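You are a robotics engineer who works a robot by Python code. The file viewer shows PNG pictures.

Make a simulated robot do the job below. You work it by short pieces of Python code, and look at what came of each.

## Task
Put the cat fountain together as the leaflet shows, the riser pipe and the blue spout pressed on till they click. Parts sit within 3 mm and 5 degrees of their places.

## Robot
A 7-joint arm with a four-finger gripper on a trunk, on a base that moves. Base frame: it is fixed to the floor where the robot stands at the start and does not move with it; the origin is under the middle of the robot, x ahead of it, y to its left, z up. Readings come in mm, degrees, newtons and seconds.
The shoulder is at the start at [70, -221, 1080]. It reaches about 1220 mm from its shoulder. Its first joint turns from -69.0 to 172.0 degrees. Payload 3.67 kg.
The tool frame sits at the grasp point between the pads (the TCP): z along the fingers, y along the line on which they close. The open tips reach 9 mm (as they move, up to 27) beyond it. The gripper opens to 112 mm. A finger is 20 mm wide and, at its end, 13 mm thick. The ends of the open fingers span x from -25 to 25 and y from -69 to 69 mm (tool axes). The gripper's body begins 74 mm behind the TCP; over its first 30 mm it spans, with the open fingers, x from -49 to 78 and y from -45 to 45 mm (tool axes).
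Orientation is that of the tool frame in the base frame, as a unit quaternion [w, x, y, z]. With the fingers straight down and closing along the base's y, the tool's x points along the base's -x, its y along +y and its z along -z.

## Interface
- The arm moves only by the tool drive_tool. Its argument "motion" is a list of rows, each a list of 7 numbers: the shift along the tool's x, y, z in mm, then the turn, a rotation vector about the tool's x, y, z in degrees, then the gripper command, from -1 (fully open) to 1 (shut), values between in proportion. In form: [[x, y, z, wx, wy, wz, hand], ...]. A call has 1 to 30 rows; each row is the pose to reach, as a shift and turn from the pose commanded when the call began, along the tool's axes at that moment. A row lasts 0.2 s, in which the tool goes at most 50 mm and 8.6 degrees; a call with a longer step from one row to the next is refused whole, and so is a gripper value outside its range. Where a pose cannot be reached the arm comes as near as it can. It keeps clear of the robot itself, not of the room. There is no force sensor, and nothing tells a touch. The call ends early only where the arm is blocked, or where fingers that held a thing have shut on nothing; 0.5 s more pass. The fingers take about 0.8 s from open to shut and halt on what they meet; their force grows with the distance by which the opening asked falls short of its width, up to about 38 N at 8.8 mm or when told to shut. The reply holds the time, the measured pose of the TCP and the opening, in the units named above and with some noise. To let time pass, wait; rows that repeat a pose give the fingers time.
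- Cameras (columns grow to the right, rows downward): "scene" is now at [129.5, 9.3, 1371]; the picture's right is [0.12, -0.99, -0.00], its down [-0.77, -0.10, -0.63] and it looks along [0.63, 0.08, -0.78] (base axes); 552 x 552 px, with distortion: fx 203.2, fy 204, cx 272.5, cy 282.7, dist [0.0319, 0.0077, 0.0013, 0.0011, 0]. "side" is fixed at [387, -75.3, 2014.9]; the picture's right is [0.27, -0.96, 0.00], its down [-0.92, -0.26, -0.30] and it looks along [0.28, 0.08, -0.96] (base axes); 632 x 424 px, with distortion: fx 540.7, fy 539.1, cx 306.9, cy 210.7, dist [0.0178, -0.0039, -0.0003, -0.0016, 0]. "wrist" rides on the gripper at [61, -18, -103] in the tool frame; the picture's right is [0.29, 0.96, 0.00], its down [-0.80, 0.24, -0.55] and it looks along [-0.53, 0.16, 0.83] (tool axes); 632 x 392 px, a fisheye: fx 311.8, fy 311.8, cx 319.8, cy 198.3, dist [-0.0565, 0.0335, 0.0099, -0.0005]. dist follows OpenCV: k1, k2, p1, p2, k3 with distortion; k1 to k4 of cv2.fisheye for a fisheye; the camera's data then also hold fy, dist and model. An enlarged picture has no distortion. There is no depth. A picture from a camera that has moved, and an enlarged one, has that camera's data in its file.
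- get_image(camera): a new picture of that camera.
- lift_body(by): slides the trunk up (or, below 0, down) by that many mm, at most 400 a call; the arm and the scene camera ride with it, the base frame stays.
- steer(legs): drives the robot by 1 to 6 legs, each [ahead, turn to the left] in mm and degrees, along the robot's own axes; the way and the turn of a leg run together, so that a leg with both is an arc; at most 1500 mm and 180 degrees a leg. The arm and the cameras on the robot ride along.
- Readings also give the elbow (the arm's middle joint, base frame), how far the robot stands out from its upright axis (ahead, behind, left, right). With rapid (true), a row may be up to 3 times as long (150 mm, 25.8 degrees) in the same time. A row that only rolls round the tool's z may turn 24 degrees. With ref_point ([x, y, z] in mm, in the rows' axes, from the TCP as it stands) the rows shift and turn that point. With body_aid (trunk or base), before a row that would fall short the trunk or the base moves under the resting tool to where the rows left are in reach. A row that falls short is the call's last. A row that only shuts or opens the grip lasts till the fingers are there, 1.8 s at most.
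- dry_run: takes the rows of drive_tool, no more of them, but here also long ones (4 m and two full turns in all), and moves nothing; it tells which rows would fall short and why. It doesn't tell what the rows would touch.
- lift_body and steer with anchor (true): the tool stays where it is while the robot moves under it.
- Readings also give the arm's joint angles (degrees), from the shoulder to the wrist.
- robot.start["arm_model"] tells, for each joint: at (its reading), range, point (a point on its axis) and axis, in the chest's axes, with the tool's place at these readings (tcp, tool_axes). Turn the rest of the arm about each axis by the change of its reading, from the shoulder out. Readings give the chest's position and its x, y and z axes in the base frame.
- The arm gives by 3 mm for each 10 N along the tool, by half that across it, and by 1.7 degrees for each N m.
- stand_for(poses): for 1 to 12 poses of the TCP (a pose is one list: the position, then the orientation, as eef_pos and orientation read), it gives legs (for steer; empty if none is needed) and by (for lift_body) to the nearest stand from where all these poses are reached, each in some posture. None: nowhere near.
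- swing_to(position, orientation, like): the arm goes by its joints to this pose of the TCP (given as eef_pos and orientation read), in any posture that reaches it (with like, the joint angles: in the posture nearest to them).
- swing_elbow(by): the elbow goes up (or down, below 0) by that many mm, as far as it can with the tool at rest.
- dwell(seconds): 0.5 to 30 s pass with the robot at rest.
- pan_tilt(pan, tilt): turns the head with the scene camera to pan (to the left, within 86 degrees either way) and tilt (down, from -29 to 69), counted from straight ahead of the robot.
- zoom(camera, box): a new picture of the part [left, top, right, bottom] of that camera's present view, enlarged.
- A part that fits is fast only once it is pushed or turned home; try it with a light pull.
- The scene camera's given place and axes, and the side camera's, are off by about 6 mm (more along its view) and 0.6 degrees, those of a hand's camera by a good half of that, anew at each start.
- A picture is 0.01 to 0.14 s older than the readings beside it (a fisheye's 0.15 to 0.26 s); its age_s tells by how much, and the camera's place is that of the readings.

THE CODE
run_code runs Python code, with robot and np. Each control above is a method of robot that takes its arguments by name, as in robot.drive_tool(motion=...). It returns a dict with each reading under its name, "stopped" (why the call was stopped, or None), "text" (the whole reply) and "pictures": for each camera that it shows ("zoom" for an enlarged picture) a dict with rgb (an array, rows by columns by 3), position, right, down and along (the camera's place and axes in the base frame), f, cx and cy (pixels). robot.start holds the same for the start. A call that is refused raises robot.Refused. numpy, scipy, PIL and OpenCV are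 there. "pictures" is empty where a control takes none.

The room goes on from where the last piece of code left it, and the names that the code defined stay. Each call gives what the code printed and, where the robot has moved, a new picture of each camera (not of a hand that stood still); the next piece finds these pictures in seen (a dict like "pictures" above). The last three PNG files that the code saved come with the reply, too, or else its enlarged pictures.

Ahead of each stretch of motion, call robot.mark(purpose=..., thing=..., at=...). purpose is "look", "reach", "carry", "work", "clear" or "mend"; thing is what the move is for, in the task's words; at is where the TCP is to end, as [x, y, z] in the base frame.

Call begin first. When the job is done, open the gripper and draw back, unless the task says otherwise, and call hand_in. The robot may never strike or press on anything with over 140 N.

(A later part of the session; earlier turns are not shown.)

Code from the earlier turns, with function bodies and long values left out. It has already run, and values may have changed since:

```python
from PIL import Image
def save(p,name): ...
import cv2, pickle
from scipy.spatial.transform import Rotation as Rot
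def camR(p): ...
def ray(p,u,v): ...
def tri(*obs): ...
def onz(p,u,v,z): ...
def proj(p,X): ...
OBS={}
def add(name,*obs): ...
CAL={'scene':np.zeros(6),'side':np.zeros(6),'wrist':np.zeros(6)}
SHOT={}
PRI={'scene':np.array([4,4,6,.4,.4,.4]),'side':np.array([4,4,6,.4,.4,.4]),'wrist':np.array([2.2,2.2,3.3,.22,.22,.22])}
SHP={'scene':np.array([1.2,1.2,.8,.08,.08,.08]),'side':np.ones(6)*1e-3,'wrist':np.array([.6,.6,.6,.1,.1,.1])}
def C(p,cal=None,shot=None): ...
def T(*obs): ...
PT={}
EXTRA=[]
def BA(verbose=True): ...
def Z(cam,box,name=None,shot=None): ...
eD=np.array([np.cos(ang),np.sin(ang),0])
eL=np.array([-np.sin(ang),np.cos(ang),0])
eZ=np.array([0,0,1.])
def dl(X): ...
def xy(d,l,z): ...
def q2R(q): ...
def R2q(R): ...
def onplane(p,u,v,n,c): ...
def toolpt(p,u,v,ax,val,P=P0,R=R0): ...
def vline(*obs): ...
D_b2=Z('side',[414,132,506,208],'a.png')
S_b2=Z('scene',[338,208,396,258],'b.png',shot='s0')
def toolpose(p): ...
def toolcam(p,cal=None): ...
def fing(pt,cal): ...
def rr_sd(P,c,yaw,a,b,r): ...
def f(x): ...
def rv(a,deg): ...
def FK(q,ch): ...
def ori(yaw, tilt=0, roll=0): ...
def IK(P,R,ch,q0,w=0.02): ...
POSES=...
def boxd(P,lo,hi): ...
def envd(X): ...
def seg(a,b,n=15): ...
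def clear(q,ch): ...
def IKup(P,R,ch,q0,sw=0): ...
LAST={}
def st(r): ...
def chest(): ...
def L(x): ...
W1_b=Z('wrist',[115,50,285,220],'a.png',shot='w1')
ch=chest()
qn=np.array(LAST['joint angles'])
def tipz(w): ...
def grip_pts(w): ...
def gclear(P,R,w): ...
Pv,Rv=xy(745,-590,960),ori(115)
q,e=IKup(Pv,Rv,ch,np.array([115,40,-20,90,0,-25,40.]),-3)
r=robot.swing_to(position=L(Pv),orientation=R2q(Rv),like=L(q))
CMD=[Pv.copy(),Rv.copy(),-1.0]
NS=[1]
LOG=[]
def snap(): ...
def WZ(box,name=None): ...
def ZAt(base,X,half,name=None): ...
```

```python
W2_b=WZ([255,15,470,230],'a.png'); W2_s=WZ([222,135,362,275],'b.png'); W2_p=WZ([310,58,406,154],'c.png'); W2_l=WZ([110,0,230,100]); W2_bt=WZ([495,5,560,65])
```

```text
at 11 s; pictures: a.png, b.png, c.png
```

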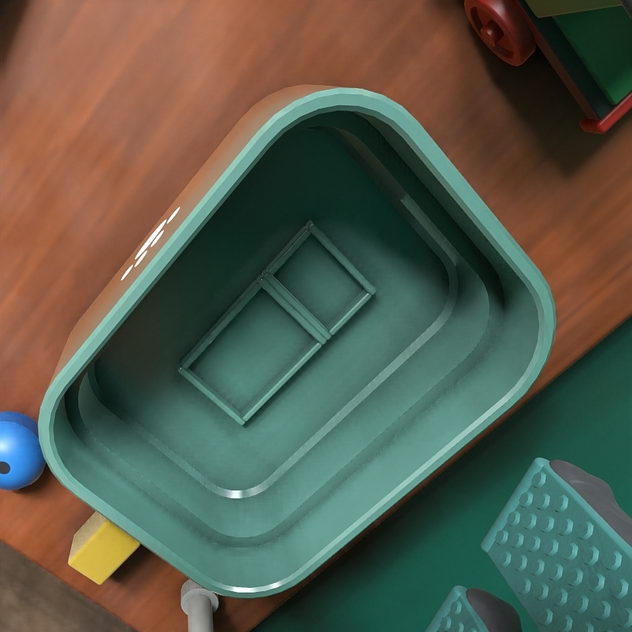

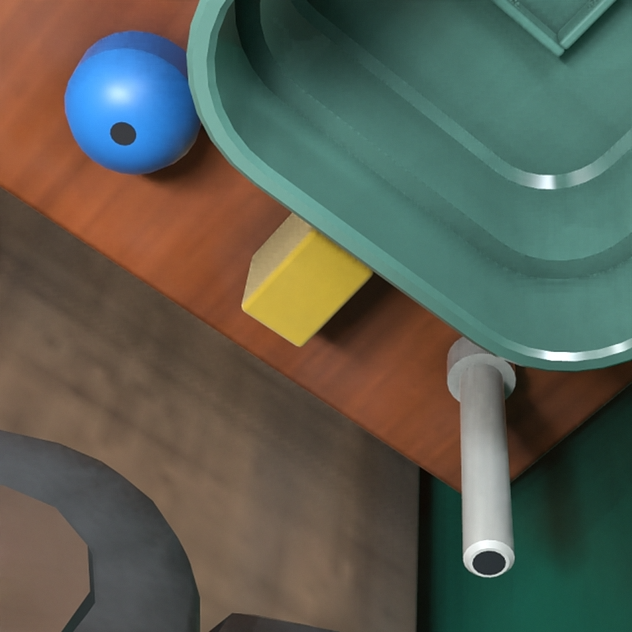

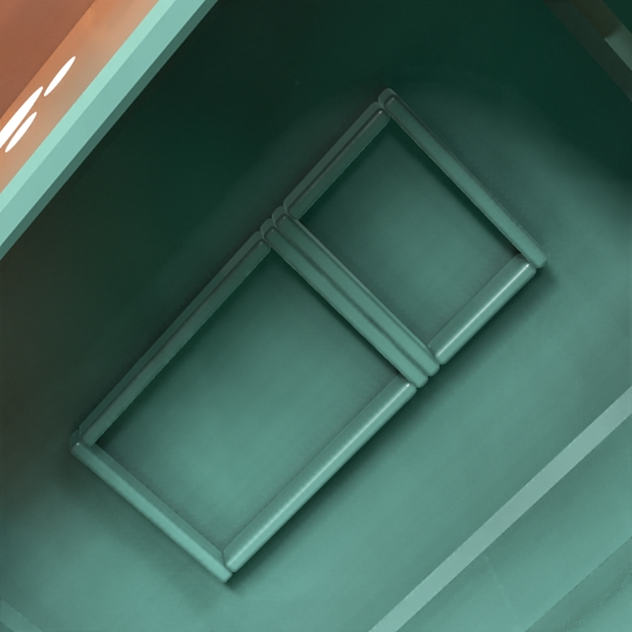

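```python
from scipy import ndimage as ndi
def blob(p,u,v,r=30,dark=True):
    g=np.asarray(p['rgb']).astype(float).max(2); u0=max(0,int(u-r)); v0=max(0,int(v-r)); s=ndi.gaussian_filter(g[v0:int(v+r)+1,u0:int(u+r)+1],.7)
    if not dark: s=-s
    c=s[int(round(v))-v0,int(round(u))-u0]; th=(c+np.median(s[s>c+25]))/2; lab,_=ndi.label(s<th); m=lab==lab[int(round(v))-v0,int(round(u))-u0]; m=ndi.binary_fill_holes(m); cy,cx=ndi.center_of_mass(m); return cx+u0,cy+v0
def over(p,curves,name,scale=1,col=(255,0,0),corr=True):
    im=cv2.resize(np.asarray(p['rgb']).astype(np.uint8),None,fx=scale,fy=scale,interpolation=cv2.INTER_CUBIC).copy(); q=C(p) if corr else p
    for c in curves:
        uv=(proj(q,c)+.5)*scale-.5
        if len(uv)==1: cv2.drawMarker(im,tuple(int(round(a)) for a in uv[0]),col,cv2.MARKER_CROSS,9,1)
        else: cv2.polylines(im,[np.round(uv*16).astype(np.int32)],False,col,1,cv2.LINE_AA,4)
    Image.fromarray(im).save(name)
print(blob(W2_s,123,133),blob(W2_s,488,562))
add('spout_hole',(W2_s,*blob(W2_s,123,133))); add('pipe_top',(W2_s,*blob(W2_s,488,562)))
for n in ('slot2','slot3'):
    uv=proj(C(W2_l),PT[n])[0]; b=blob(W2_l,*uv,50); print(uv,b); add(n,(W2_l,*b))
add('spFR',(W2_s,242,308)); add('spBR',(W2_s,300,347),(D_b2,610,161))
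add('pkBL',(W2_p,528,261),(D_b2,172,205)); add('pkBR',(W2_p,223,552),(D_b2,345,197)); add('pkFL',(W2_p,386,110),(D_b2,183,283)); add('pkFR',(W2_p,91,447),(D_b2,356,274))
for p in (W2_s,W2_p,W2_l): p['sig']=1.3
BA(False)
for n in PT: print(n,np.round(dl(PT[n]),1),[round(float(np.linalg.norm(proj(C(p),PT[n])[0]-[u,v])),1) for p,u,v in OBS[n]])
over(W2_l,[PT[n] for n in ('slot2','slot3','lid_hub')],'a.png'); over(W2_bt,[PT['batt']],'b.png')
```

```text
(np.float64(122.79302832244008), np.float64(133.36601307189542)) (np.float64(488.6730769230769), np.float64(562.5721153846154))
numpy/_core/fromnumeric.py:3860: RuntimeWarning: Mean of empty slice.
  return _methods._mean(a, axis=axis, dtype=dtype,
numpy/_core/_methods.py:144: RuntimeWarning: invalid value encountered in scalar divide
  ret = ret.dtype.type(ret / rcount)
[438.   420.71] (np.float64(438.0), np.float64(420.0))
[310.88 347.89] (np.float64(310.0), np.float64(347.0))
cost 36.57620649366157 109
scene [-1.9   1.79 14.46 -0.04 -0.41  0.27] [1.97 2.   2.09 0.15 0.11 0.11]
side [-2.2   1.7   5.23 -0.41  0.31  0.29] [2.29 2.77 2.58 0.12 0.1  0.09]
wrist [-2.64  1.82 -3.63  0.1  -0.05 -0.12] [0.36 0.56 1.08 0.11 0.09 0.07]
pipe_top [ 882.  -730.1  808. ] [0.6, 0.6, 1.0]
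spout_hole [ 743.7 -724.3  742.6] [0.6, 0.8, 0.3, 0.9]
paw [ 728.9 -593.5  753.5] [0.2, 0.6, 0.3]
lid_hub [ 572.5 -619.1  747.9] [0.3, 0.3, 0.5]
slot0 [ 580.9 -556.4  725.1] [0.6, 0.6, 0.4, 0.3]
slot1 [ 541.5 -563.8  725.2] [0.7, 1.2, 1.0, 0.4]
slot2 [ 603.6 -674.1  725.1] [1.2, 0.2, 0.7, 1.9]
slot3 [ 564.1 -681.6  725.1] [0.9, 0.3, 0.4, 1.0]
leafTL [757.5  67.3 981.1] [0.8, 0.4, 1.0]
leafBL [607.8  68.2 721. ] [0.9, 0.4, 0.3]
leafTR [ 757.  -351.1  981.1] [0.3, 0.1]
leafBR [ 608.5 -351.8  720.9] [1.4, 0.6, 1.0]
leafblue [650.  -64.  794.3] [0.5, 0.1, 0.5]
label0 [ 532.5 -202.7  746.9] [1.0, 1.2]
label1 [ 514.6 -211.   746.9] [0.6, 0.7]
label2 [ 506.2 -193.1  746.9] [0.7, 0.8]
label3 [ 524.1 -184.7  746.9] [0.3, 0.3]
nozzle [ 528.9 -218.4  755.2] [0.3, 0.4]
tray_hub [561.6 299.2 745.9] [0.2, 0.1]
dot0 [592.9 356.6 722.9] [0.5, 0.4]
dot1 [591.6 332.7 722.9] [0.3, 0.2]
dot2 [537.  359.6 722.9] [0.5, 0.3]
dot3 [535.8 335.9 722.9] [0.2, 0.2]
dot4 [587.9 263.2 722.9] [0.5, 0.4]
dot5 [586.7 239.5 722.9] [0.3, 0.2]
dot6 [531.9 265.8 722.9] [0.3, 0.3]
dot7 [531.1 242.1 722.9] [0.2, 0.1]
tabR [ 466.2 -779.2  712.8] [0.4, 0.5, 0.2]
yel [ 521.7 -418.3  911.3] [0.1, 0.4, 0.4]
whistle [ 636.4 -423.3  755.9] [0.1, 0.2]
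red [ 522.8 -330.7  942.1] [0.4, 0.8, 0.3]
batt [ 868.7 -373.8  762.4] [0.1, 0.3]
spFR [ 802.7 -748.4  744.1] [1.0, 1.9, 0.3, 1.5]
pad2BR [ 885.4 -311.1  722.8] [0.2, 0.5]
pad2BL [ 882.8 -237.   725.4] [0.7, 2.2]
spBR [ 823.7 -748.5  743.3] [1.1, 1.0]
pkBL [ 817. -549.  734.] [0.0, 0.1]
pkBR [ 810.3 -623.8  748.1] [1.1, 1.5]
pkFL [ 777.9 -548.7  736. ] [0.7, 1.0]
pkFR [ 783.3 -632.2  721.3] [0.4, 0.5]
at 11 s; pictures: a.png, b.png
```

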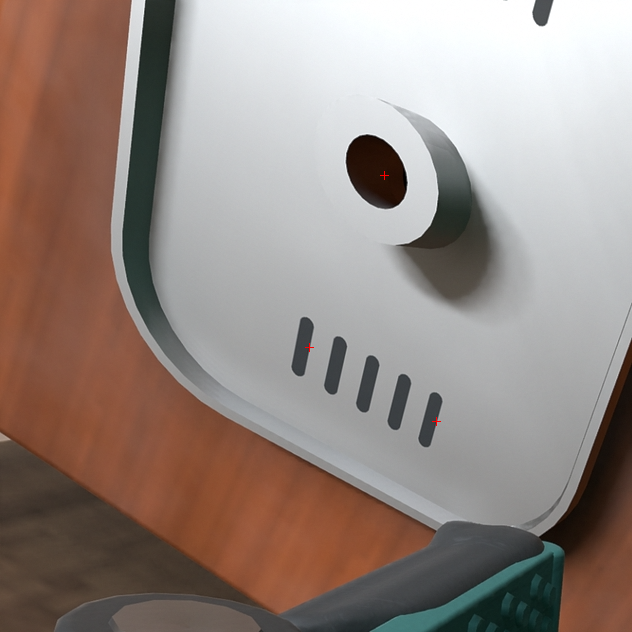

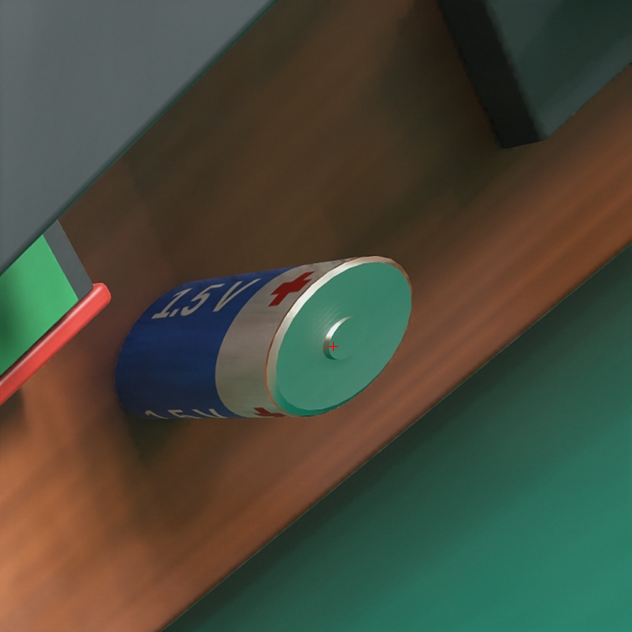

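```python
OBS['slot2'][-1]=(W2_l,*blob(W2_l,430,420,45)); OBS['slot3'][-1]=(W2_l,*blob(W2_l,303,346,45))
add('lid_hub',(W2_l,*blob(W2_l,376,172,50))); add('batt',(W2_bt,341,338))
add('pkBL',(W1_b,476,442)); add('pkFL',(W1_b,501,388))
EXTRA.append(lambda pt,cal:np.array([pt[n][2]-pt['pkBL'][2] for n in ('pkBR','pkFL','pkFR')]+[pt['spFR'][2]-pt['spBR'][2],pt['pad2BR'][2]-pt['pad2BL'][2]])/0.2)
BA(False)
def rep(names=None):
    for n in names or PT: print(n,np.round(dl(PT[n]),1),[round(float(np.linalg.norm(proj(C(p),PT[n])[0]-[u,v])),1) for p,u,v in OBS[n]])
rep(['pipe_top','spout_hole','lid_hub','slot2','slot3','batt','spFR','spBR','pkBL','pkBR','pkFL','pkFR','nozzle','label0','dot0']); print(SHOT)
h=PT['spFR'][2]
for uv in [(534,165),(610,161),(617,201),(540,205)]: print('sponge',dl(onz(C(D_b2),*uv,h)))
for uv in [(242,308),(300,347),(372,273),(313,229)]: print('sponge w',dl(onz(C(W2_s),*uv,h)))
print('bottom',dl(onplane(C(W2_s),252,257,eL,dl(PT['spFR'])[1])),dl(onplane(C(D_b2),597,227,eD,dl(PT['spFR'])[0])),dl(T((W2_s,252,257),(D_b2,597,227),(W1_b,107,227),(S_b2,495,316))[0]))
```

```text
cost 50.86470250364264 122
scene [-1.07  0.74 13.02 -0.06 -0.47  0.25] [1.93 1.98 2.02 0.15 0.11 0.11]
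side [-0.4   0.2   4.18 -0.47  0.23  0.26] [2.23 2.7  2.45 0.12 0.1  0.09]
wrist [-2.7   1.42 -3.7  -0.03 -0.04 -0.1 ] [0.36 0.53 1.04 0.1  0.09 0.07]
pipe_top [ 881.5 -729.4  809.5] [0.3, 0.7, 0.8]
spout_hole [ 743.9 -723.8  743.8] [0.8, 0.8, 0.3, 0.2]
lid_hub [ 572.5 -618.9  749.5] [0.5, 0.3, 0.6, 0.3]
slot2 [ 603.3 -674.   726.8] [0.6, 0.5, 0.6, 0.2]
slot3 [ 564.  -681.5  726.9] [0.5, 0.4, 0.4, 0.1]
batt [ 868.4 -373.7  763.9] [0.6, 0.7, 0.2]
spFR [ 802.5 -747.7  745.7] [1.3, 2.0, 0.2, 1.8]
spBR [ 823.2 -747.3  745.7] [0.9, 0.8]
pkBL [ 818.3 -549.3  731.2] [1.5, 0.8, 3.2]
pkBR [ 816.7 -628.6  731.2] [1.8, 2.5]
pkFL [ 779.7 -549.1  731.2] [0.8, 2.2, 1.9]
pkFR [ 781.2 -629.6  731.1] [1.7, 2.4]
nozzle [ 528.6 -218.5  756.8] [0.3, 0.4]
label0 [ 532.2 -202.8  748.5] [0.9, 1.1]
dot0 [592.1 356.6 724.7] [0.5, 0.3]
{'s0': array([ 0.26,  0.13, -0.2 ,  0.02,  0.01,  0.  ]), 'd': array([ 0.,  0., -0., -0.,  0., -0.]), 'w0': array([-0.04, -0.05, -0.15,  0.07,  0.05, -0.05]), 'w1': array([-0.31, -0.26,  0.53, -0.02,  0.02,  0.06]), 'w2': array([ 0.27,  0.26, -0.23,  0.02, -0.04,  0.01])}
sponge [ 822.88 -712.51  745.65]
sponge [ 822.84 -747.36  745.65]
sponge [ 803.36 -747.27  745.65]
sponge [ 803.43 -712.11  745.65]
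sponge w [ 802.01 -747.44  745.65]
sponge w [ 823.49 -747.32  745.65]
sponge w [ 822.69 -712.76  745.65]
sponge w [ 800.75 -712.43  745.65]
bottom [ 801.66 -747.68  717.79] [ 802.55 -749.5   714.28] [ 800.79 -746.54  719.92]
at 11 s; pictures: none, as the robot has not moved
```

```python
from scipy.spatial.transform import Slerp
def g(w): return float(np.clip(1-w/56.,-1,1))
def plan(wps,v=40,wv=7.5,blend=60,ease=True):
    Ps=[CMD[0]]+[np.array(w[0],float) for w in wps]; Rs=[CMD[1]]+[w[1] for w in wps]; Gs=[CMD[2]]
    for w in wps: Gs.append(g(w[2]) if len(w)>2 and w[2] is not None else Gs[-1])
    n=len(wps); S=[];X=[]
    def lin(s): i=min(int(s),n-1); return Ps[i]+(Ps[i+1]-Ps[i])*(s-i)
    ln=[max(np.linalg.norm(Ps[i+1]-Ps[i]),1e-6) for i in range(n)]
    S=np.linspace(0,n,200*n+1); X=np.array([lin(s) for s in S])
    for i in range(1,n):
        a=min(.5,blend/ln[i-1]); b=min(.5,blend/ln[i]); m=(S>i-a)&(S<i+b); t=np.where(S[m]<i,.5*(S[m]-i+a)/a,.5+.5*(S[m]-i)/b)[:,None]
        X[m]=(1-t)**2*lin(i-a)+2*t*(1-t)*Ps[i]+t*t*lin(i+b)
    sl=Slerp(np.arange(n+1),Rot.from_matrix(np.array(Rs))); RR=sl(S)
    c=np.r_[0,np.cumsum(np.maximum(np.linalg.norm(np.diff(X,axis=0),axis=1)/v,np.degrees((RR[:-1].inv()*RR[1:]).magnitude())/wv)+1e-9)]
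    N=int(np.ceil(c[-1]-1e-6)); N=max(N,1)
    while True:
        k=np.arange(N); sp=np.minimum(1,np.minimum((k+1)*.5,(N-k)*.4)) if ease else np.ones(N)
        if sp.sum()>=c[-1]-1e-6: break
        N+=1
    ss=np.interp(np.cumsum(sp)/sp.sum()*c[-1],c,S); ss[-1]=n
    return [(np.array([np.interp(s,S,X[:,j]) for j in range(3)]),sl(min(s,n)).as_matrix(),float(np.interp(s,np.arange(n+1),Gs))) for s in ss]
def rows(tr): return [L(np.r_[CMD[1].T@(P-CMD[0]),np.degrees(Rot.from_matrix(CMD[1].T@R).as_rotvec()),gg]) for P,R,gg in tr]
def run(tr,check=True):
    m=rows(tr); assert len(m)<=30,len(m)
    if check:
        d=robot.dry_run(motion=m); ws=d.get('would fall short')
        if ws and 'row' in str(ws): print(d['text']); raise RuntimeError('falls short')
    r=robot.drive_tool(motion=m); st(r); CMD[:]=[tr[-1][0].copy(),tr[-1][1].copy(),tr[-1][2]]
    if r['stopped']: print(r['text']); raise RuntimeError('stopped')
    return r
def go(wps,**k): return run(plan(wps,**k))
def gr(tr,w): 
    l=tr[-1] if tr else CMD; return tr+[(l[0],l[1],g(w))]
tr=plan([(xy(800,-712,885),ori(94),45),(xy(812.8,-730,815),ori(90),38)])
for P,R,gg in tr: print(np.round(dl(P)),round(gg,2),gclear(P,R,56*(1-gg)))
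print(robot.dry_run(motion=rows(tr))['text'])
r=run(tr); W3=snap(); W3_s=ZAt(W3,xy(813,-730,746),85,'a.png')
```

```text
[ 752. -606.  950.] -0.85 {'wall': 97, 'cab': 147, 'leaf': 201, 'drv': 210}
[ 766. -637.  931.] -0.54 {'wall': 91, 'cab': 118, 'leaf': 215, 'drv': 228}
[ 780. -668.  912.] -0.24 {'wall': 86, 'cab': 90, 'leaf': 235, 'drv': 251}
[ 793. -696.  890.] 0.11 {'wall': 84, 'cab': 63, 'leaf': 259, 'drv': 276}
[ 804. -718.  859.] 0.24 {'wall': 78, 'cab': 41, 'leaf': 280, 'drv': 295}
[ 810. -726.  830.] 0.29 {'wall': 74, 'cab': 33, 'leaf': 291, 'drv': 305}
[ 813. -730.  815.] 0.32 {'wall': 72, 'cab': 29, 'leaf': 297, 'drv': 310}
every row is in reach
stop: None | tcp dl [ 814.1 -726.   823. ] w 38.1 q [126.  44. -31.  79.   6. -36.  46.] elbow [ 585. -495. 1416.] t 13.9
w3 cmd [ 812.8 -730.   815. ] cam-cmd [2.4 4.7 9.3] [-0.2   0.17  0.11] eef-cmd [1.3 4.  8. ] [-0.13  0.19  0.11]
at 14 s; pictures: scene, wrist, side, a.png
```

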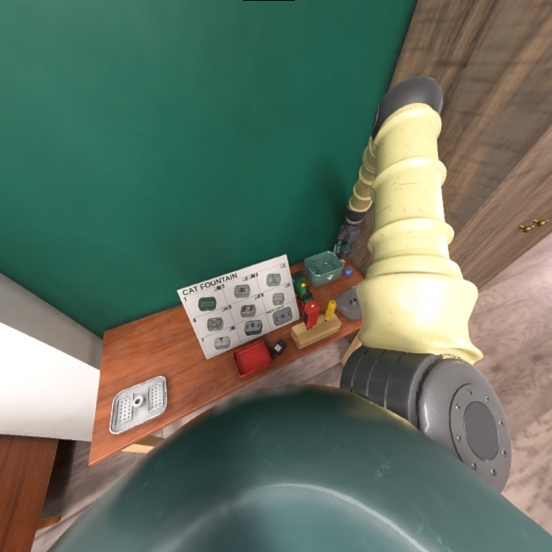

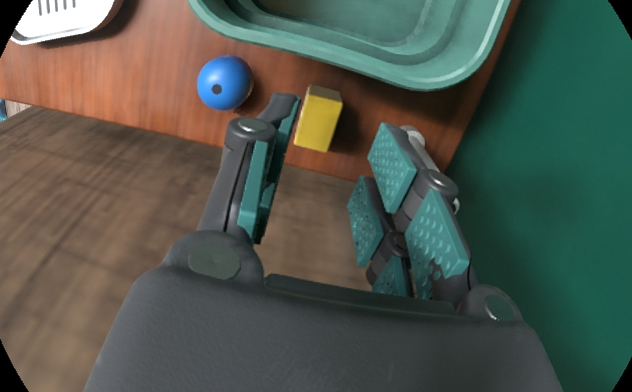

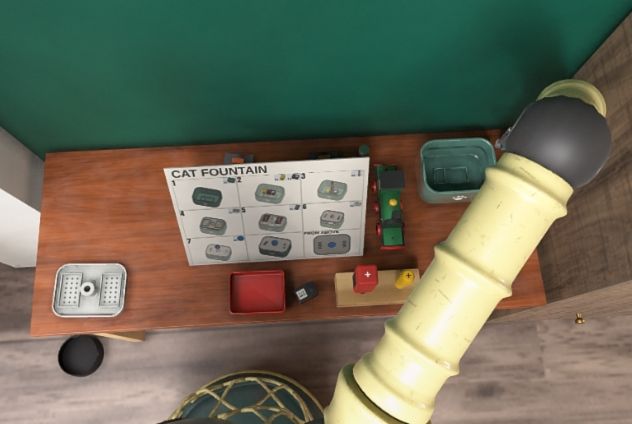

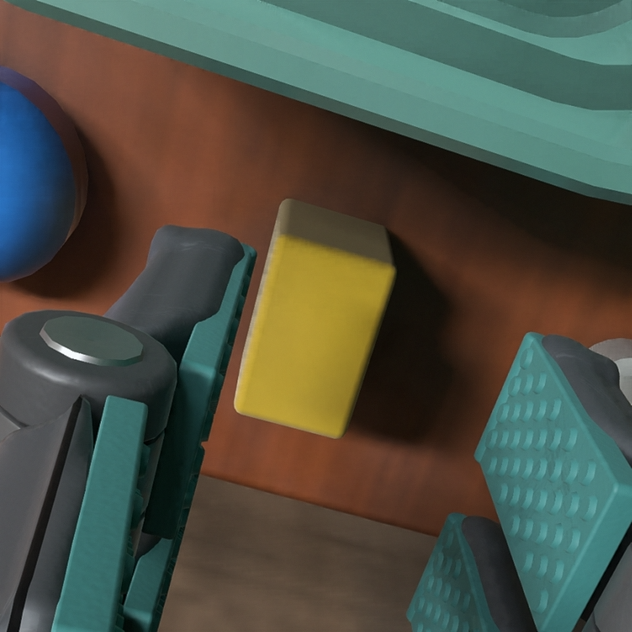

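```python
print(r['text'])
for k,p in r['pictures'].items(): print(k,p['position'],p.get('age_s'))
for k,p in seen.items(): print(k,p['position'],p.get('age_s'))
print(dl(toolpose(seen['wrist'])[0]),dl(FK(np.array(LAST['joint angles']),chest())[0]))
print(np.array(rows(tr))[-1])
a=Z('scene',[300,195,385,295],'a.png',shot='s3')
```

```text
clock: 13.9
eef_pos: [1005.7, -422.3, 823.0]
orientation: [0.0, 0.58, 0.814, -0.002]
gripper_width: 38.1
joint angles: [125.7, 43.5, -30.8, 78.8, 5.9, -36.1, 46.5]
elbow: [714.3, -278.4, 1416.2]
joints allow a turn about the tool's z of: [160.0, -260.0]
trunk travel left (down, up): [-678.0, 162.0]
robot x, y, heading: [78.1, 20.4, 31.6]
stands out: [628.0, 280.0, 300.0, 934.0]
chest position: [84.2, 12.5, 1230.5]
chest axes: [[0.852, 0.5235, -0.0003], [-0.5235, 0.852, 0.0092], [0.0051, -0.0077, 1.0]]
head pan, tilt: [-37.9, 48.1]
scene [ 210.    27.  1525.2] 0.104
wrist [ 969.5 -369.1  926.8] 0.221
side [ 387.   -75.3 2014.9] 0.082
[ 815.21 -725.25  824.26] [ 816.2  -729.15  832.39]
[0.   0.   0.   0.   0.   0.   0.32]
at 14 s; pictures: a.png
```

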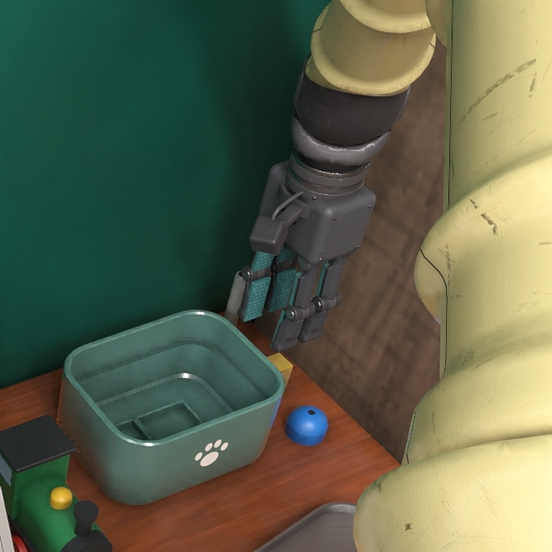

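```python
r=robot.dwell(seconds=0.5); print(r['text']); st(r); W4=snap()
```

```text
clock: 14.4
eef_pos: [1007.1, -421.8, 821.5]
orientation: [-0.001, 0.58, 0.814, -0.002]
gripper_width: 38.1
joint angles: [124.3, 44.7, -29.8, 76.8, 5.9, -37.2, 46.1]
elbow: [718.1, -290.0, 1407.6]
trunk travel left (down, up): [-678.0, 162.0]
robot x, y, heading: [78.1, 20.4, 31.6]
stands out: [628.0, 280.0, 300.0, 935.0]
chest position: [77.5, 22.3, 1230.6]
chest axes: [[0.852, 0.5235, -0.0002], [-0.5235, 0.852, -0.0002], [0.0001, 0.0003, 1.0]]
head pan, tilt: [-37.9, 48.1]
stop: None | tcp dl [ 815.5 -726.   821.5] w 38.1 q [124.  45. -30.  77.   6. -37.  46.] elbow [ 585. -507. 1408.] t 14.4
w4 cmd [ 812.8 -730.   815. ] cam-cmd [1.8 3.8 6.9] [-0.2   0.22  0.04] eef-cmd [2.7 4.  6.5] [-0.04  0.25  0.11]
at 14 s; pictures: scene, wrist, side
```

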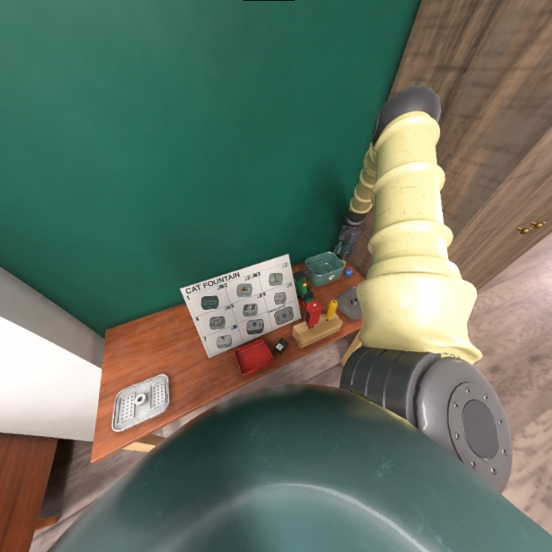

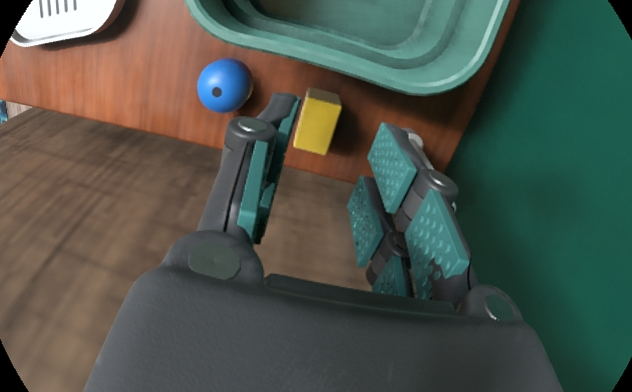

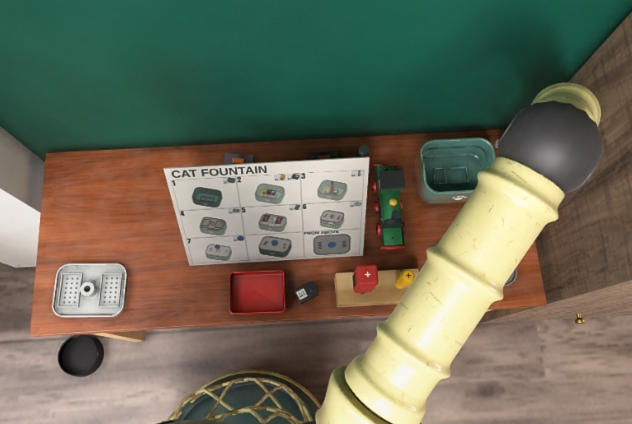

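```python
def st(r):
    LAST.update({k:v for k,v in r.items() if k!='pictures'})
    print('stop:',r['stopped'],'| tcp dl',np.round(dl(r['eef_pos']),1),'w',r['gripper_width'],'q',np.round(r['joint angles']),'elbow',np.round(dl(r['elbow'])),'t',r['clock'],'chest',r['chest position'],r['chest axes'][2])
r=robot.dwell(seconds=0.7); st(r); W4=snap(); W4_s=ZAt(W4,xy(813,-730,746),85,'a.png'); W4_sp=ZAt(W4,PT['spout_hole'],50,'b.png')
```

```text
stop: None | tcp dl [ 815.4 -730.4  819.2] w 38.1 q [125.  44. -30.  78.   6. -36.  46.] elbow [ 582. -505. 1410.] t 15.1 chest [84.1, 11.3, 1230.6] [0.0054, -0.008, 1.0]
w5 cmd [ 812.8 -730.   815. ] cam-cmd [2.1 0.9 2.7] [0.12 0.26 0.04] eef-cmd [ 2.6 -0.4  4.2] [0.19 0.13 0.01]
at 15 s; pictures: scene, wrist, side, a.png, b.png
```

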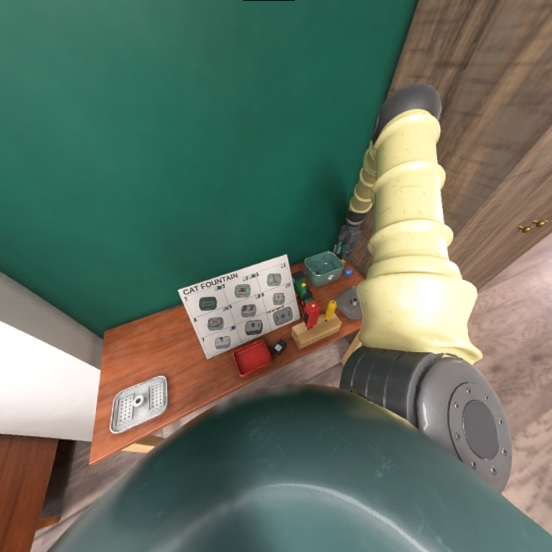

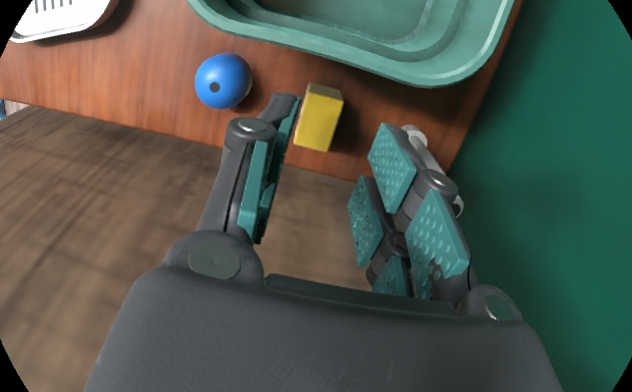

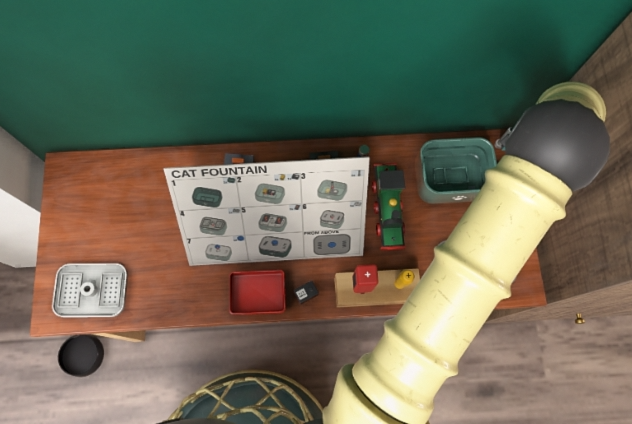

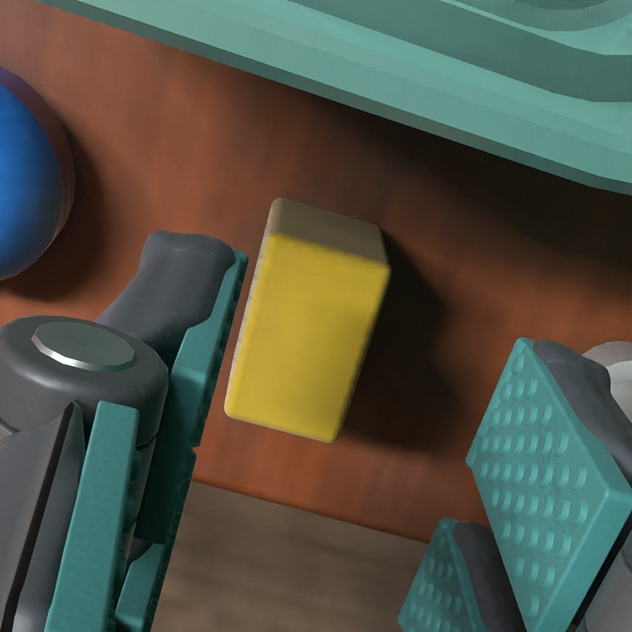

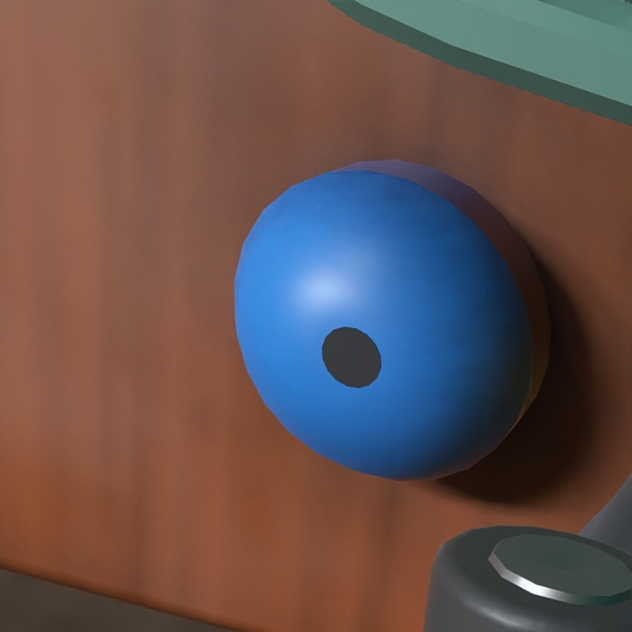

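```python
for h in (12,):
    ch=[77.7,21.1,1230.5,h]; q=np.array(LAST['joint angles'])
    for n,(P,R) in POSES.items():
        q,e=IKup(P,R,ch,np.array([115,20,0,90,0,-25,30.])); pts=FK(q,ch)[2]; print(' ',n,np.round(q),round(e,1),'elbow',np.round(dl(pts[3])),{k:v for k,v in clear(q,ch).items() if v[0]<90})
robot.mark(purpose='mend',thing='yellow sponge',at=L(xy(805,-700,860)))
r=go([(xy(811,-726,838),ori(90)),(xy(805,-700,860),ori(90))],v=22)
r=robot.steer(legs=[[0,-19]],anchor=True); st(r); print(r['text']); W5=snap()
```

```text
sponge [106.  28.  -7.  63.   0. -40.  54.] 0.0 elbow [ 540. -532. 1320.] {'wall': (59, 'fore'), 'cab': (23, 'fore')}
  spl [113.  17.  -7.  84.   0. -28. -26.] 0.0 elbow [ 570. -448. 1390.] {'wall': (72, 'fore')}
  pump [120.  -9.   5. 132.  -0.  12.  69.] 0.0 elbow [ 592. -203. 1455.] {'drv': (46, 'wrist')}
  ppl [ 112.   20.   -8.   80.    0.  -30. -119.] 0.0 elbow [ 562. -472. 1379.] {'wall': (72, 'fore')}
  pipe [112.  25.  -9.  74.   5. -10.  -8.] 0.0 elbow [ 540. -512. 1371.] {'wall': (37, 'wrist'), 'cab': (54, 'wrist')}
  pipl [122.  17. -12. 100.   3.   4.   0.] 0.0 elbow [ 539. -441. 1467.] {}
  tray [ 96. -20.  57.  94. -86. -55. 107.] 0.2 elbow [ 622.  -86. 1258.] {}
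  trpl [116.  19.  -9.  84.   0. -31. -28.] 0.0 elbow [ 554. -460. 1417.] {'wall': (72, 'fore')}
  pad1 [112. -19.   8.  81.   0. -30. 111.] 0.0 elbow [ 609. -115. 1378.] {'wall': (5, 'fore'), 'leaf': (33, 'fore')}
  pad2 [112.  -4.   2.  85.   0. -27.  87.] 0.0 elbow [ 618. -257. 1392.] {'wall': (10, 'fore'), 'leaf': (32, 'fore')}
  lid [123.  29. -18. 108.   0. -10. -51.] 0.0 elbow [ 484. -540. 1448.] {}
  spout [111.  29. -11.  76.   0. -32.  -8.] 0.0 elbow [ 521. -545. 1359.] {'cab': (30, 'fore')}
stop: None | tcp dl [ 806.6 -700.1  860.7] w 38.1 q [131.  40. -34.  85.   6. -35.  47.] elbow [ 577. -480. 1457.] t 17.1 chest [84.0, 11.6, 1230.6] [0.0052, -0.0078, 1.0]
stop: None | tcp dl [ 803.  -701.5  861.1] w 38.1 q [118.  23. -16.  75.   6. -41.  52.] elbow [ 534. -489. 1422.] t 20.6 chest [78.0, 21.3, 1228.9] [0.0007, -0.0003, 1.0]
clock: 20.6
eef_pos: [987.3, -402.7, 861.1]
orientation: [-0.001, 0.585, 0.811, -0.001]
gripper_width: 38.1
joint angles: [118.0, 22.6, -16.1, 75.1, 6.1, -41.0, 52.0]
elbow: [664.0, -289.4, 1421.8]
trunk travel left (down, up): [-678.0, 162.0]
robot x, y, heading: [78.0, 23.6, 12.2]
stands out: [870.0, 280.0, 300.0, 675.0]
chest position: [78.0, 21.3, 1228.9]
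chest axes: [[0.9773, 0.2119, -0.0006], [-0.2119, 0.9773, 0.0005], [0.0007, -0.0003, 1.0]]
head pan, tilt: [-37.9, 48.1]
w6 cmd [ 805. -700.  860.] cam-cmd [-3.7 -2.3 -0.2] [-0.05  0.23 -0.55] eef-cmd [-2.  -1.5  1.1] [ 0.03  0.16 -0.56]
at 21 s; pictures: scene, wrist, side
```

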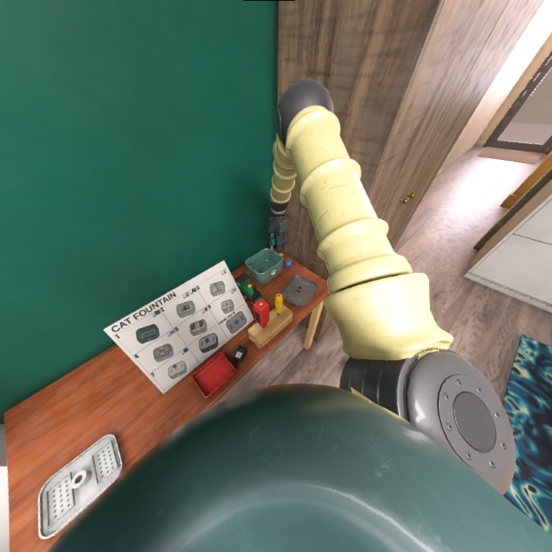

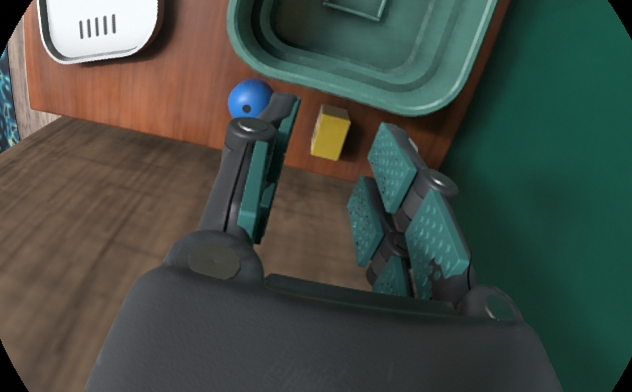

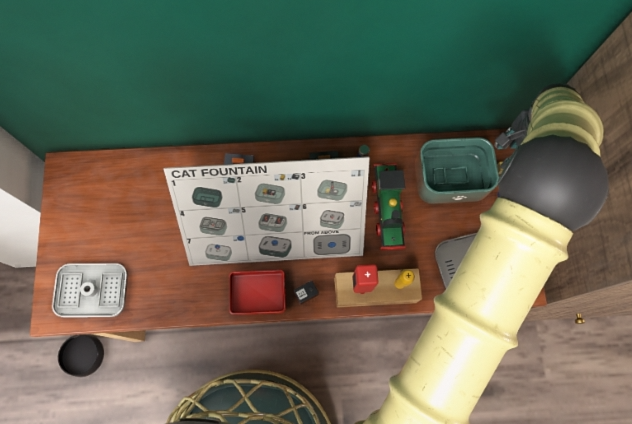

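```python
TC=np.array([61.2,-18.3,-102.5])
def rebase():
    _,_,P,R,Pe,Re=LOG[-1]; CMD[0]=(P+Pe)/2; CMD[1]=Rot.from_matrix([R,Re]).mean().as_matrix()
rebase()
def rect(d,l,a,b,z,yaw=0):
    u=rv(eZ,yaw)@eD; v=rv(eZ,yaw)@eL; c=xy(d,l,z); return np.array([c+sa*a/2*u+sb*b/2*v for sa,sb in [(1,1),(1,-1),(-1,-1),(-1,1),(1,1)]])
def circ(c,r,R=np.eye(3)): t=np.linspace(0,2*np.pi,60); return np.array(c)+r*np.c_[np.cos(t),np.sin(t),0*t]@R.T
W5_s=WZ([220,60,360,180]); over(W5_s,[rect(812.8,-730,21,35,745.7),rect(812.8,-730,21,35,720),PT['spout_hole']],'a.png')
W5_p=WZ([300,0,410,60]); over(W5_p,[np.array([PT[n] for n in ('pkBL','pkBR','pkFR','pkFL')])],'b.png')
W5_l=WZ([60,0,140,60]); over(W5_l,[PT[n] for n in ('slot2','slot3','lid_hub')],'c.png')
```

```text
at 21 s; pictures: a.png, b.png, c.png
```

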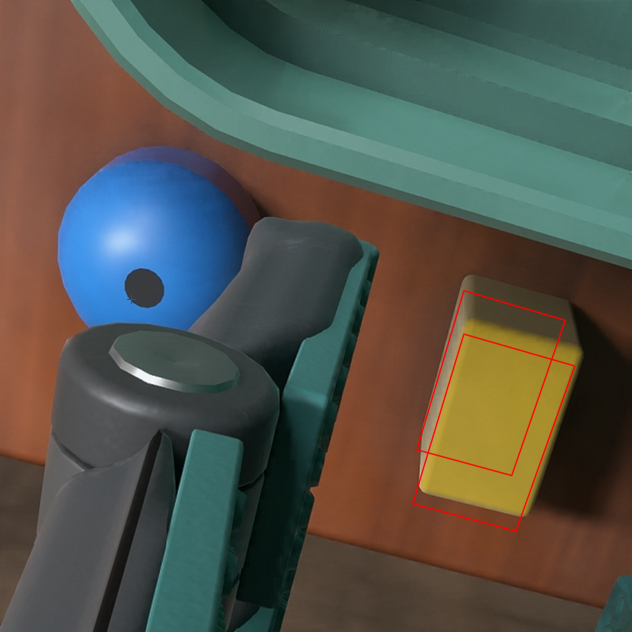

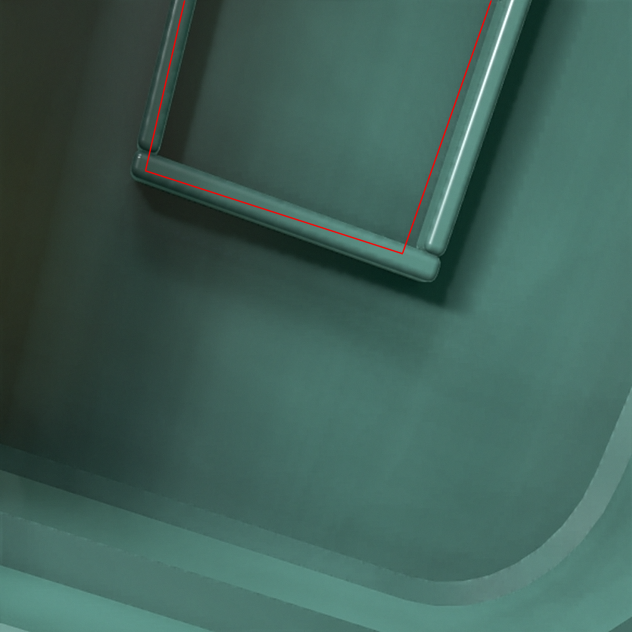

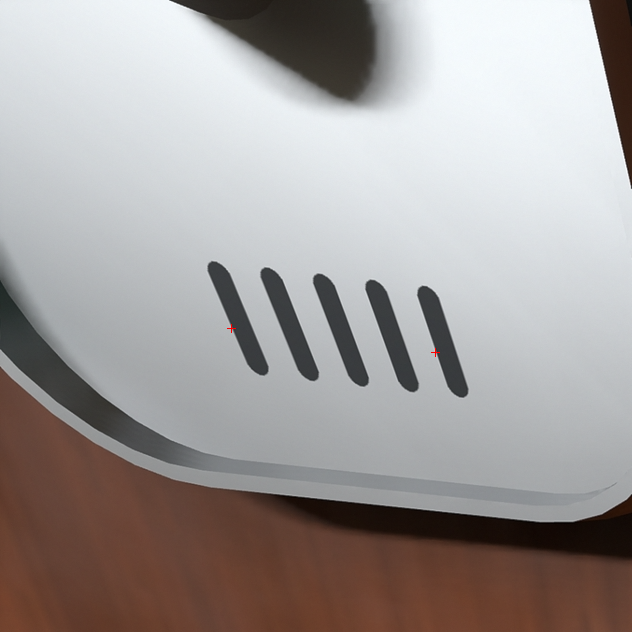

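```python
import time
STOF={'w0':'A','s0':'A','w1':'B','w2':'B','s1':'B'}; CUR=['C']
CAL['stA']=np.zeros(6); CAL['stB']=np.zeros(6)
for k in ('stA','stB'): PRI[k]=np.array([2.5,2.5,.3,.02,.02,.2])
SHP['wrist']=np.array([.8,.8,.8,.1,.1,.1]); PIV=np.array([78,21,0.])
def C(p,cal=None,shot=None):
    cal=CAL if cal is None else cal; raw=shot is not None and len(shot)==0; shot=SHOT if shot is None else shot
    c=cal[p['cam']]; s=shot.get(p['shot'],np.zeros(6))
    R=camR(p); U,_,Vt=np.linalg.svd(R); R=U@Vt
    pos=p['position']+R@c[:3]+s[:3]
    R=Rot.from_rotvec(np.radians(s[3:])).as_matrix()@R@Rot.from_rotvec(np.radians(c[3:])).as_matrix()
    k='st'+STOF.get(p['shot'],CUR[0])
    if k in cal and not raw and p['cam']!='side':
        M=Rot.from_rotvec(np.radians(cal[k][3:])).as_matrix(); pos=PIV+M@(pos-PIV)+cal[k][:3]; R=M@R
    q=dict(p); q.update(position=pos,right=R[:,0],down=R[:,1],along=R[:,2]); return q
add('spout_hole',(W5_s,*blob(W5_s,144,288,35))); add('spFR',(W5_s,420,491)); add('spBR',(W5_s,526,517))
add('slot2',(W5_l,*blob(W5_l,443,341,70))); add('slot3',(W5_l,*blob(W5_l,238,318,70)))
add('pkFR',(W5_p,158,155)); add('pkBR',(W5_p,423,252))
W5_s['sig']=1.5; W5_l['sig']=2; W5_p['sig']=3; W2_p['sig']=2; W1_b['sig']=1.5
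t=time.time(); BA(False); print(time.time()-t)
rep(['pipe_top','spout_hole','lid_hub','slot2','slot3','spFR','spBR','pkBL','pkBR','pkFL','pkFR','nozzle','label0','dot0']); print(SHOT)
for uv in [(420,491),(526,517),(583,351),(470,317)]: print('sponge w',dl(onz(C(W5_s),*uv,PT['spFR'][2])))
```

```text
cost 48.930635382554854 136
scene [-1.79  1.32 12.09 -0.04 -0.55  0.19] [2.34 2.07 2.26 0.15 0.13 0.13]
side [-1.13 -0.36  2.66 -0.47  0.16  0.19] [2.46 2.8  3.24 0.12 0.1  0.11]
wrist [-2.73  1.76 -3.29 -0.03 -0.   -0.1 ] [0.37 0.54 1.08 0.1  0.1  0.08]
stA [-0.19  0.65 -0.06  0.    0.   -0.01] [1.76 1.64 0.3  0.02 0.02 0.12]
stB [-0.16  0.56  0.01 -0.    0.    0.09] [1.21 1.51 0.29 0.02 0.02 0.1 ]
3.7704436779022217
pipe_top [ 883.1 -727.6  808.9] [0.3, 0.8, 1.0]
spout_hole [ 745.7 -722.6  742.4] [1.0, 1.0, 0.4, 0.5, 0.8]
lid_hub [ 573.8 -617.6  748.5] [0.3, 0.3, 0.8, 0.3]
slot2 [ 604.7 -672.7  725.9] [0.7, 0.5, 0.6, 0.4, 0.4]
slot3 [ 565.4 -680.2  725.9] [0.7, 0.4, 0.3, 0.3, 0.4]
spFR [ 803.7 -745.4  745.7] [1.9, 2.4, 0.7, 0.6, 1.3]
spBR [ 824.7 -745.1  745.7] [0.7, 1.1, 0.9]
pkBL [ 820.5 -547.8  728.6] [1.6, 0.9, 3.2]
pkBR [ 819.6 -627.9  728.5] [5.2, 0.8, 4.7]
pkFL [ 781.8 -547.6  728.6] [2.0, 2.2, 2.5]
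pkFR [ 782.9 -628.2  728.6] [3.8, 1.4, 2.0]
nozzle [ 529.2 -216.5  756. ] [0.3, 0.4]
label0 [ 532.8 -200.7  747.6] [0.9, 1.1]
dot0 [592.  360.1 724. ] [0.5, 0.3]
{'s0': array([ 0.19,  0.19, -0.2 ,  0.02,  0.  ,  0.01]), 'd': array([ 0.,  0., -0., -0.,  0., -0.]), 'w0': array([-0.1 , -0.02, -0.2 ,  0.06,  0.04,  0.  ]), 'w1': array([-0.45, -0.44,  0.58, -0.03,  0.03,  0.03]), 'w2': array([ 0.43,  0.5 , -0.52,  0.03, -0.02, -0.03]), 'w6': array([ 0.02, -0.18,  0.38, -0.02, -0.03,  0.03])}
sponge w [ 803.41 -745.38  745.73]
sponge w [ 824.76 -744.9   745.73]
sponge w [ 824.28 -710.27  745.73]
sponge w [ 802.91 -710.07  745.73]
at 21 s; pictures: none, as the robot has not moved
```

```python
Pg=xy(813.9,-727.7,759.5); Rg=ori(90.7)
robot.mark(purpose='reach',thing='yellow sponge',at=L(Pg))
r=go([(xy(813.9,-727.7,828),Rg),(Pg,Rg)],v=26,blend=25); W6=snap(); W6_s=WZ([230,70,450,290]); over(W6_s,[rect(813.9,-727.7,21,35,745.7,.7)],'a.png')
a=Z('scene',[235,215,315,295],'b.png',shot='s3')
```

```text
stop: None | tcp dl [ 812.8 -727.3  760.9] w 38.1 q [106.  25. -12.  65.   7. -40.  50.] elbow [ 551. -514. 1328.] t 23.0 chest [78.0, 20.8, 1228.9] [0.0006, -0.0007, 1.0]
w7 cmd [ 813.9 -727.7  759.5] cam-cmd [-0.6 -0.3  1.7] [-0.3   0.03  0.11] eef-cmd [-1.1  0.4  1.4] [-0.07  0.09 -0.11]
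at 23 s; pictures: scene, wrist, side, a.png, b.png
```

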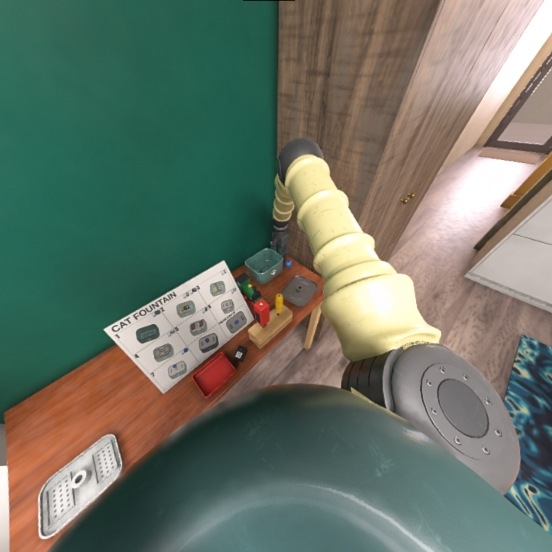

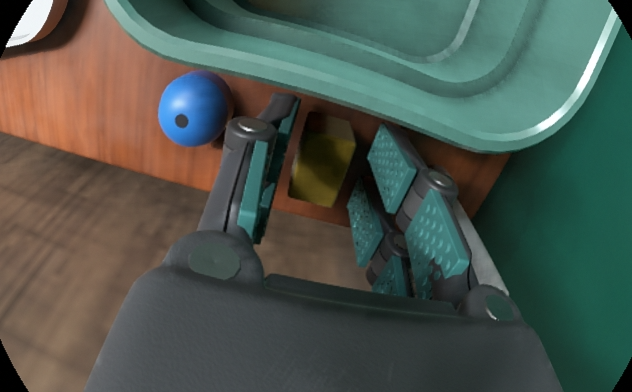

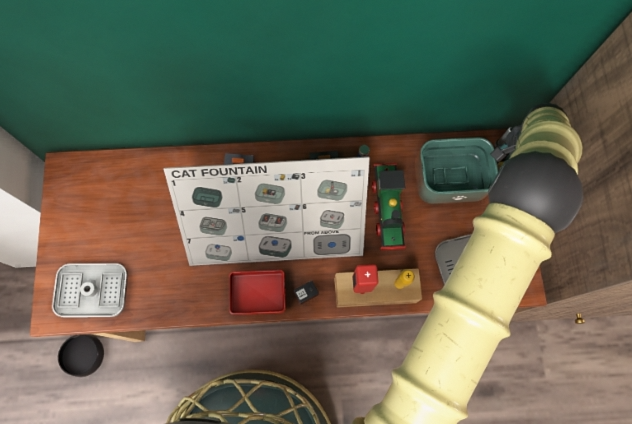

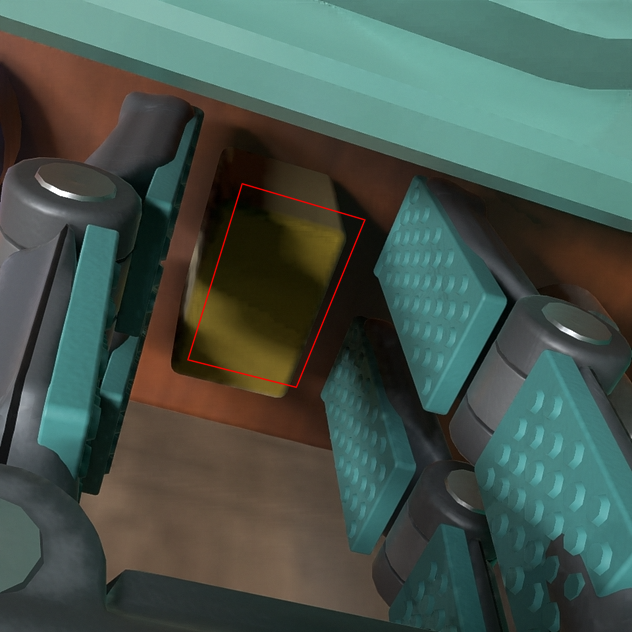

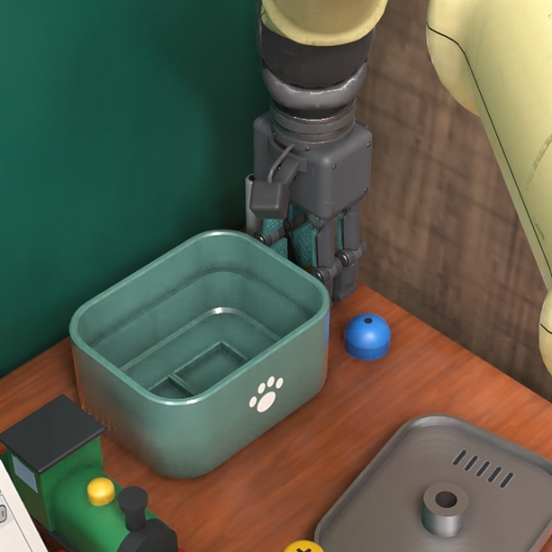

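```python
def gam(p,name,gm=0.55):
    q=dict(p); q['rgb']=(255*(np.asarray(p['rgb'])/255.)**gm).astype(np.uint8); 
    if name: save(q,name)
    return q
W6_sp=ZAt(W6,PT['spout_hole'],55); W6_z=WZ([265,100,380,215]); gam(W6_z,'a.png'); save(W6_sp,'b.png')
S3_b=Z('scene',[240,238,298,290],'c.png',shot='s3')
```

```text
at 23 s; pictures: a.png, b.png, c.png
```

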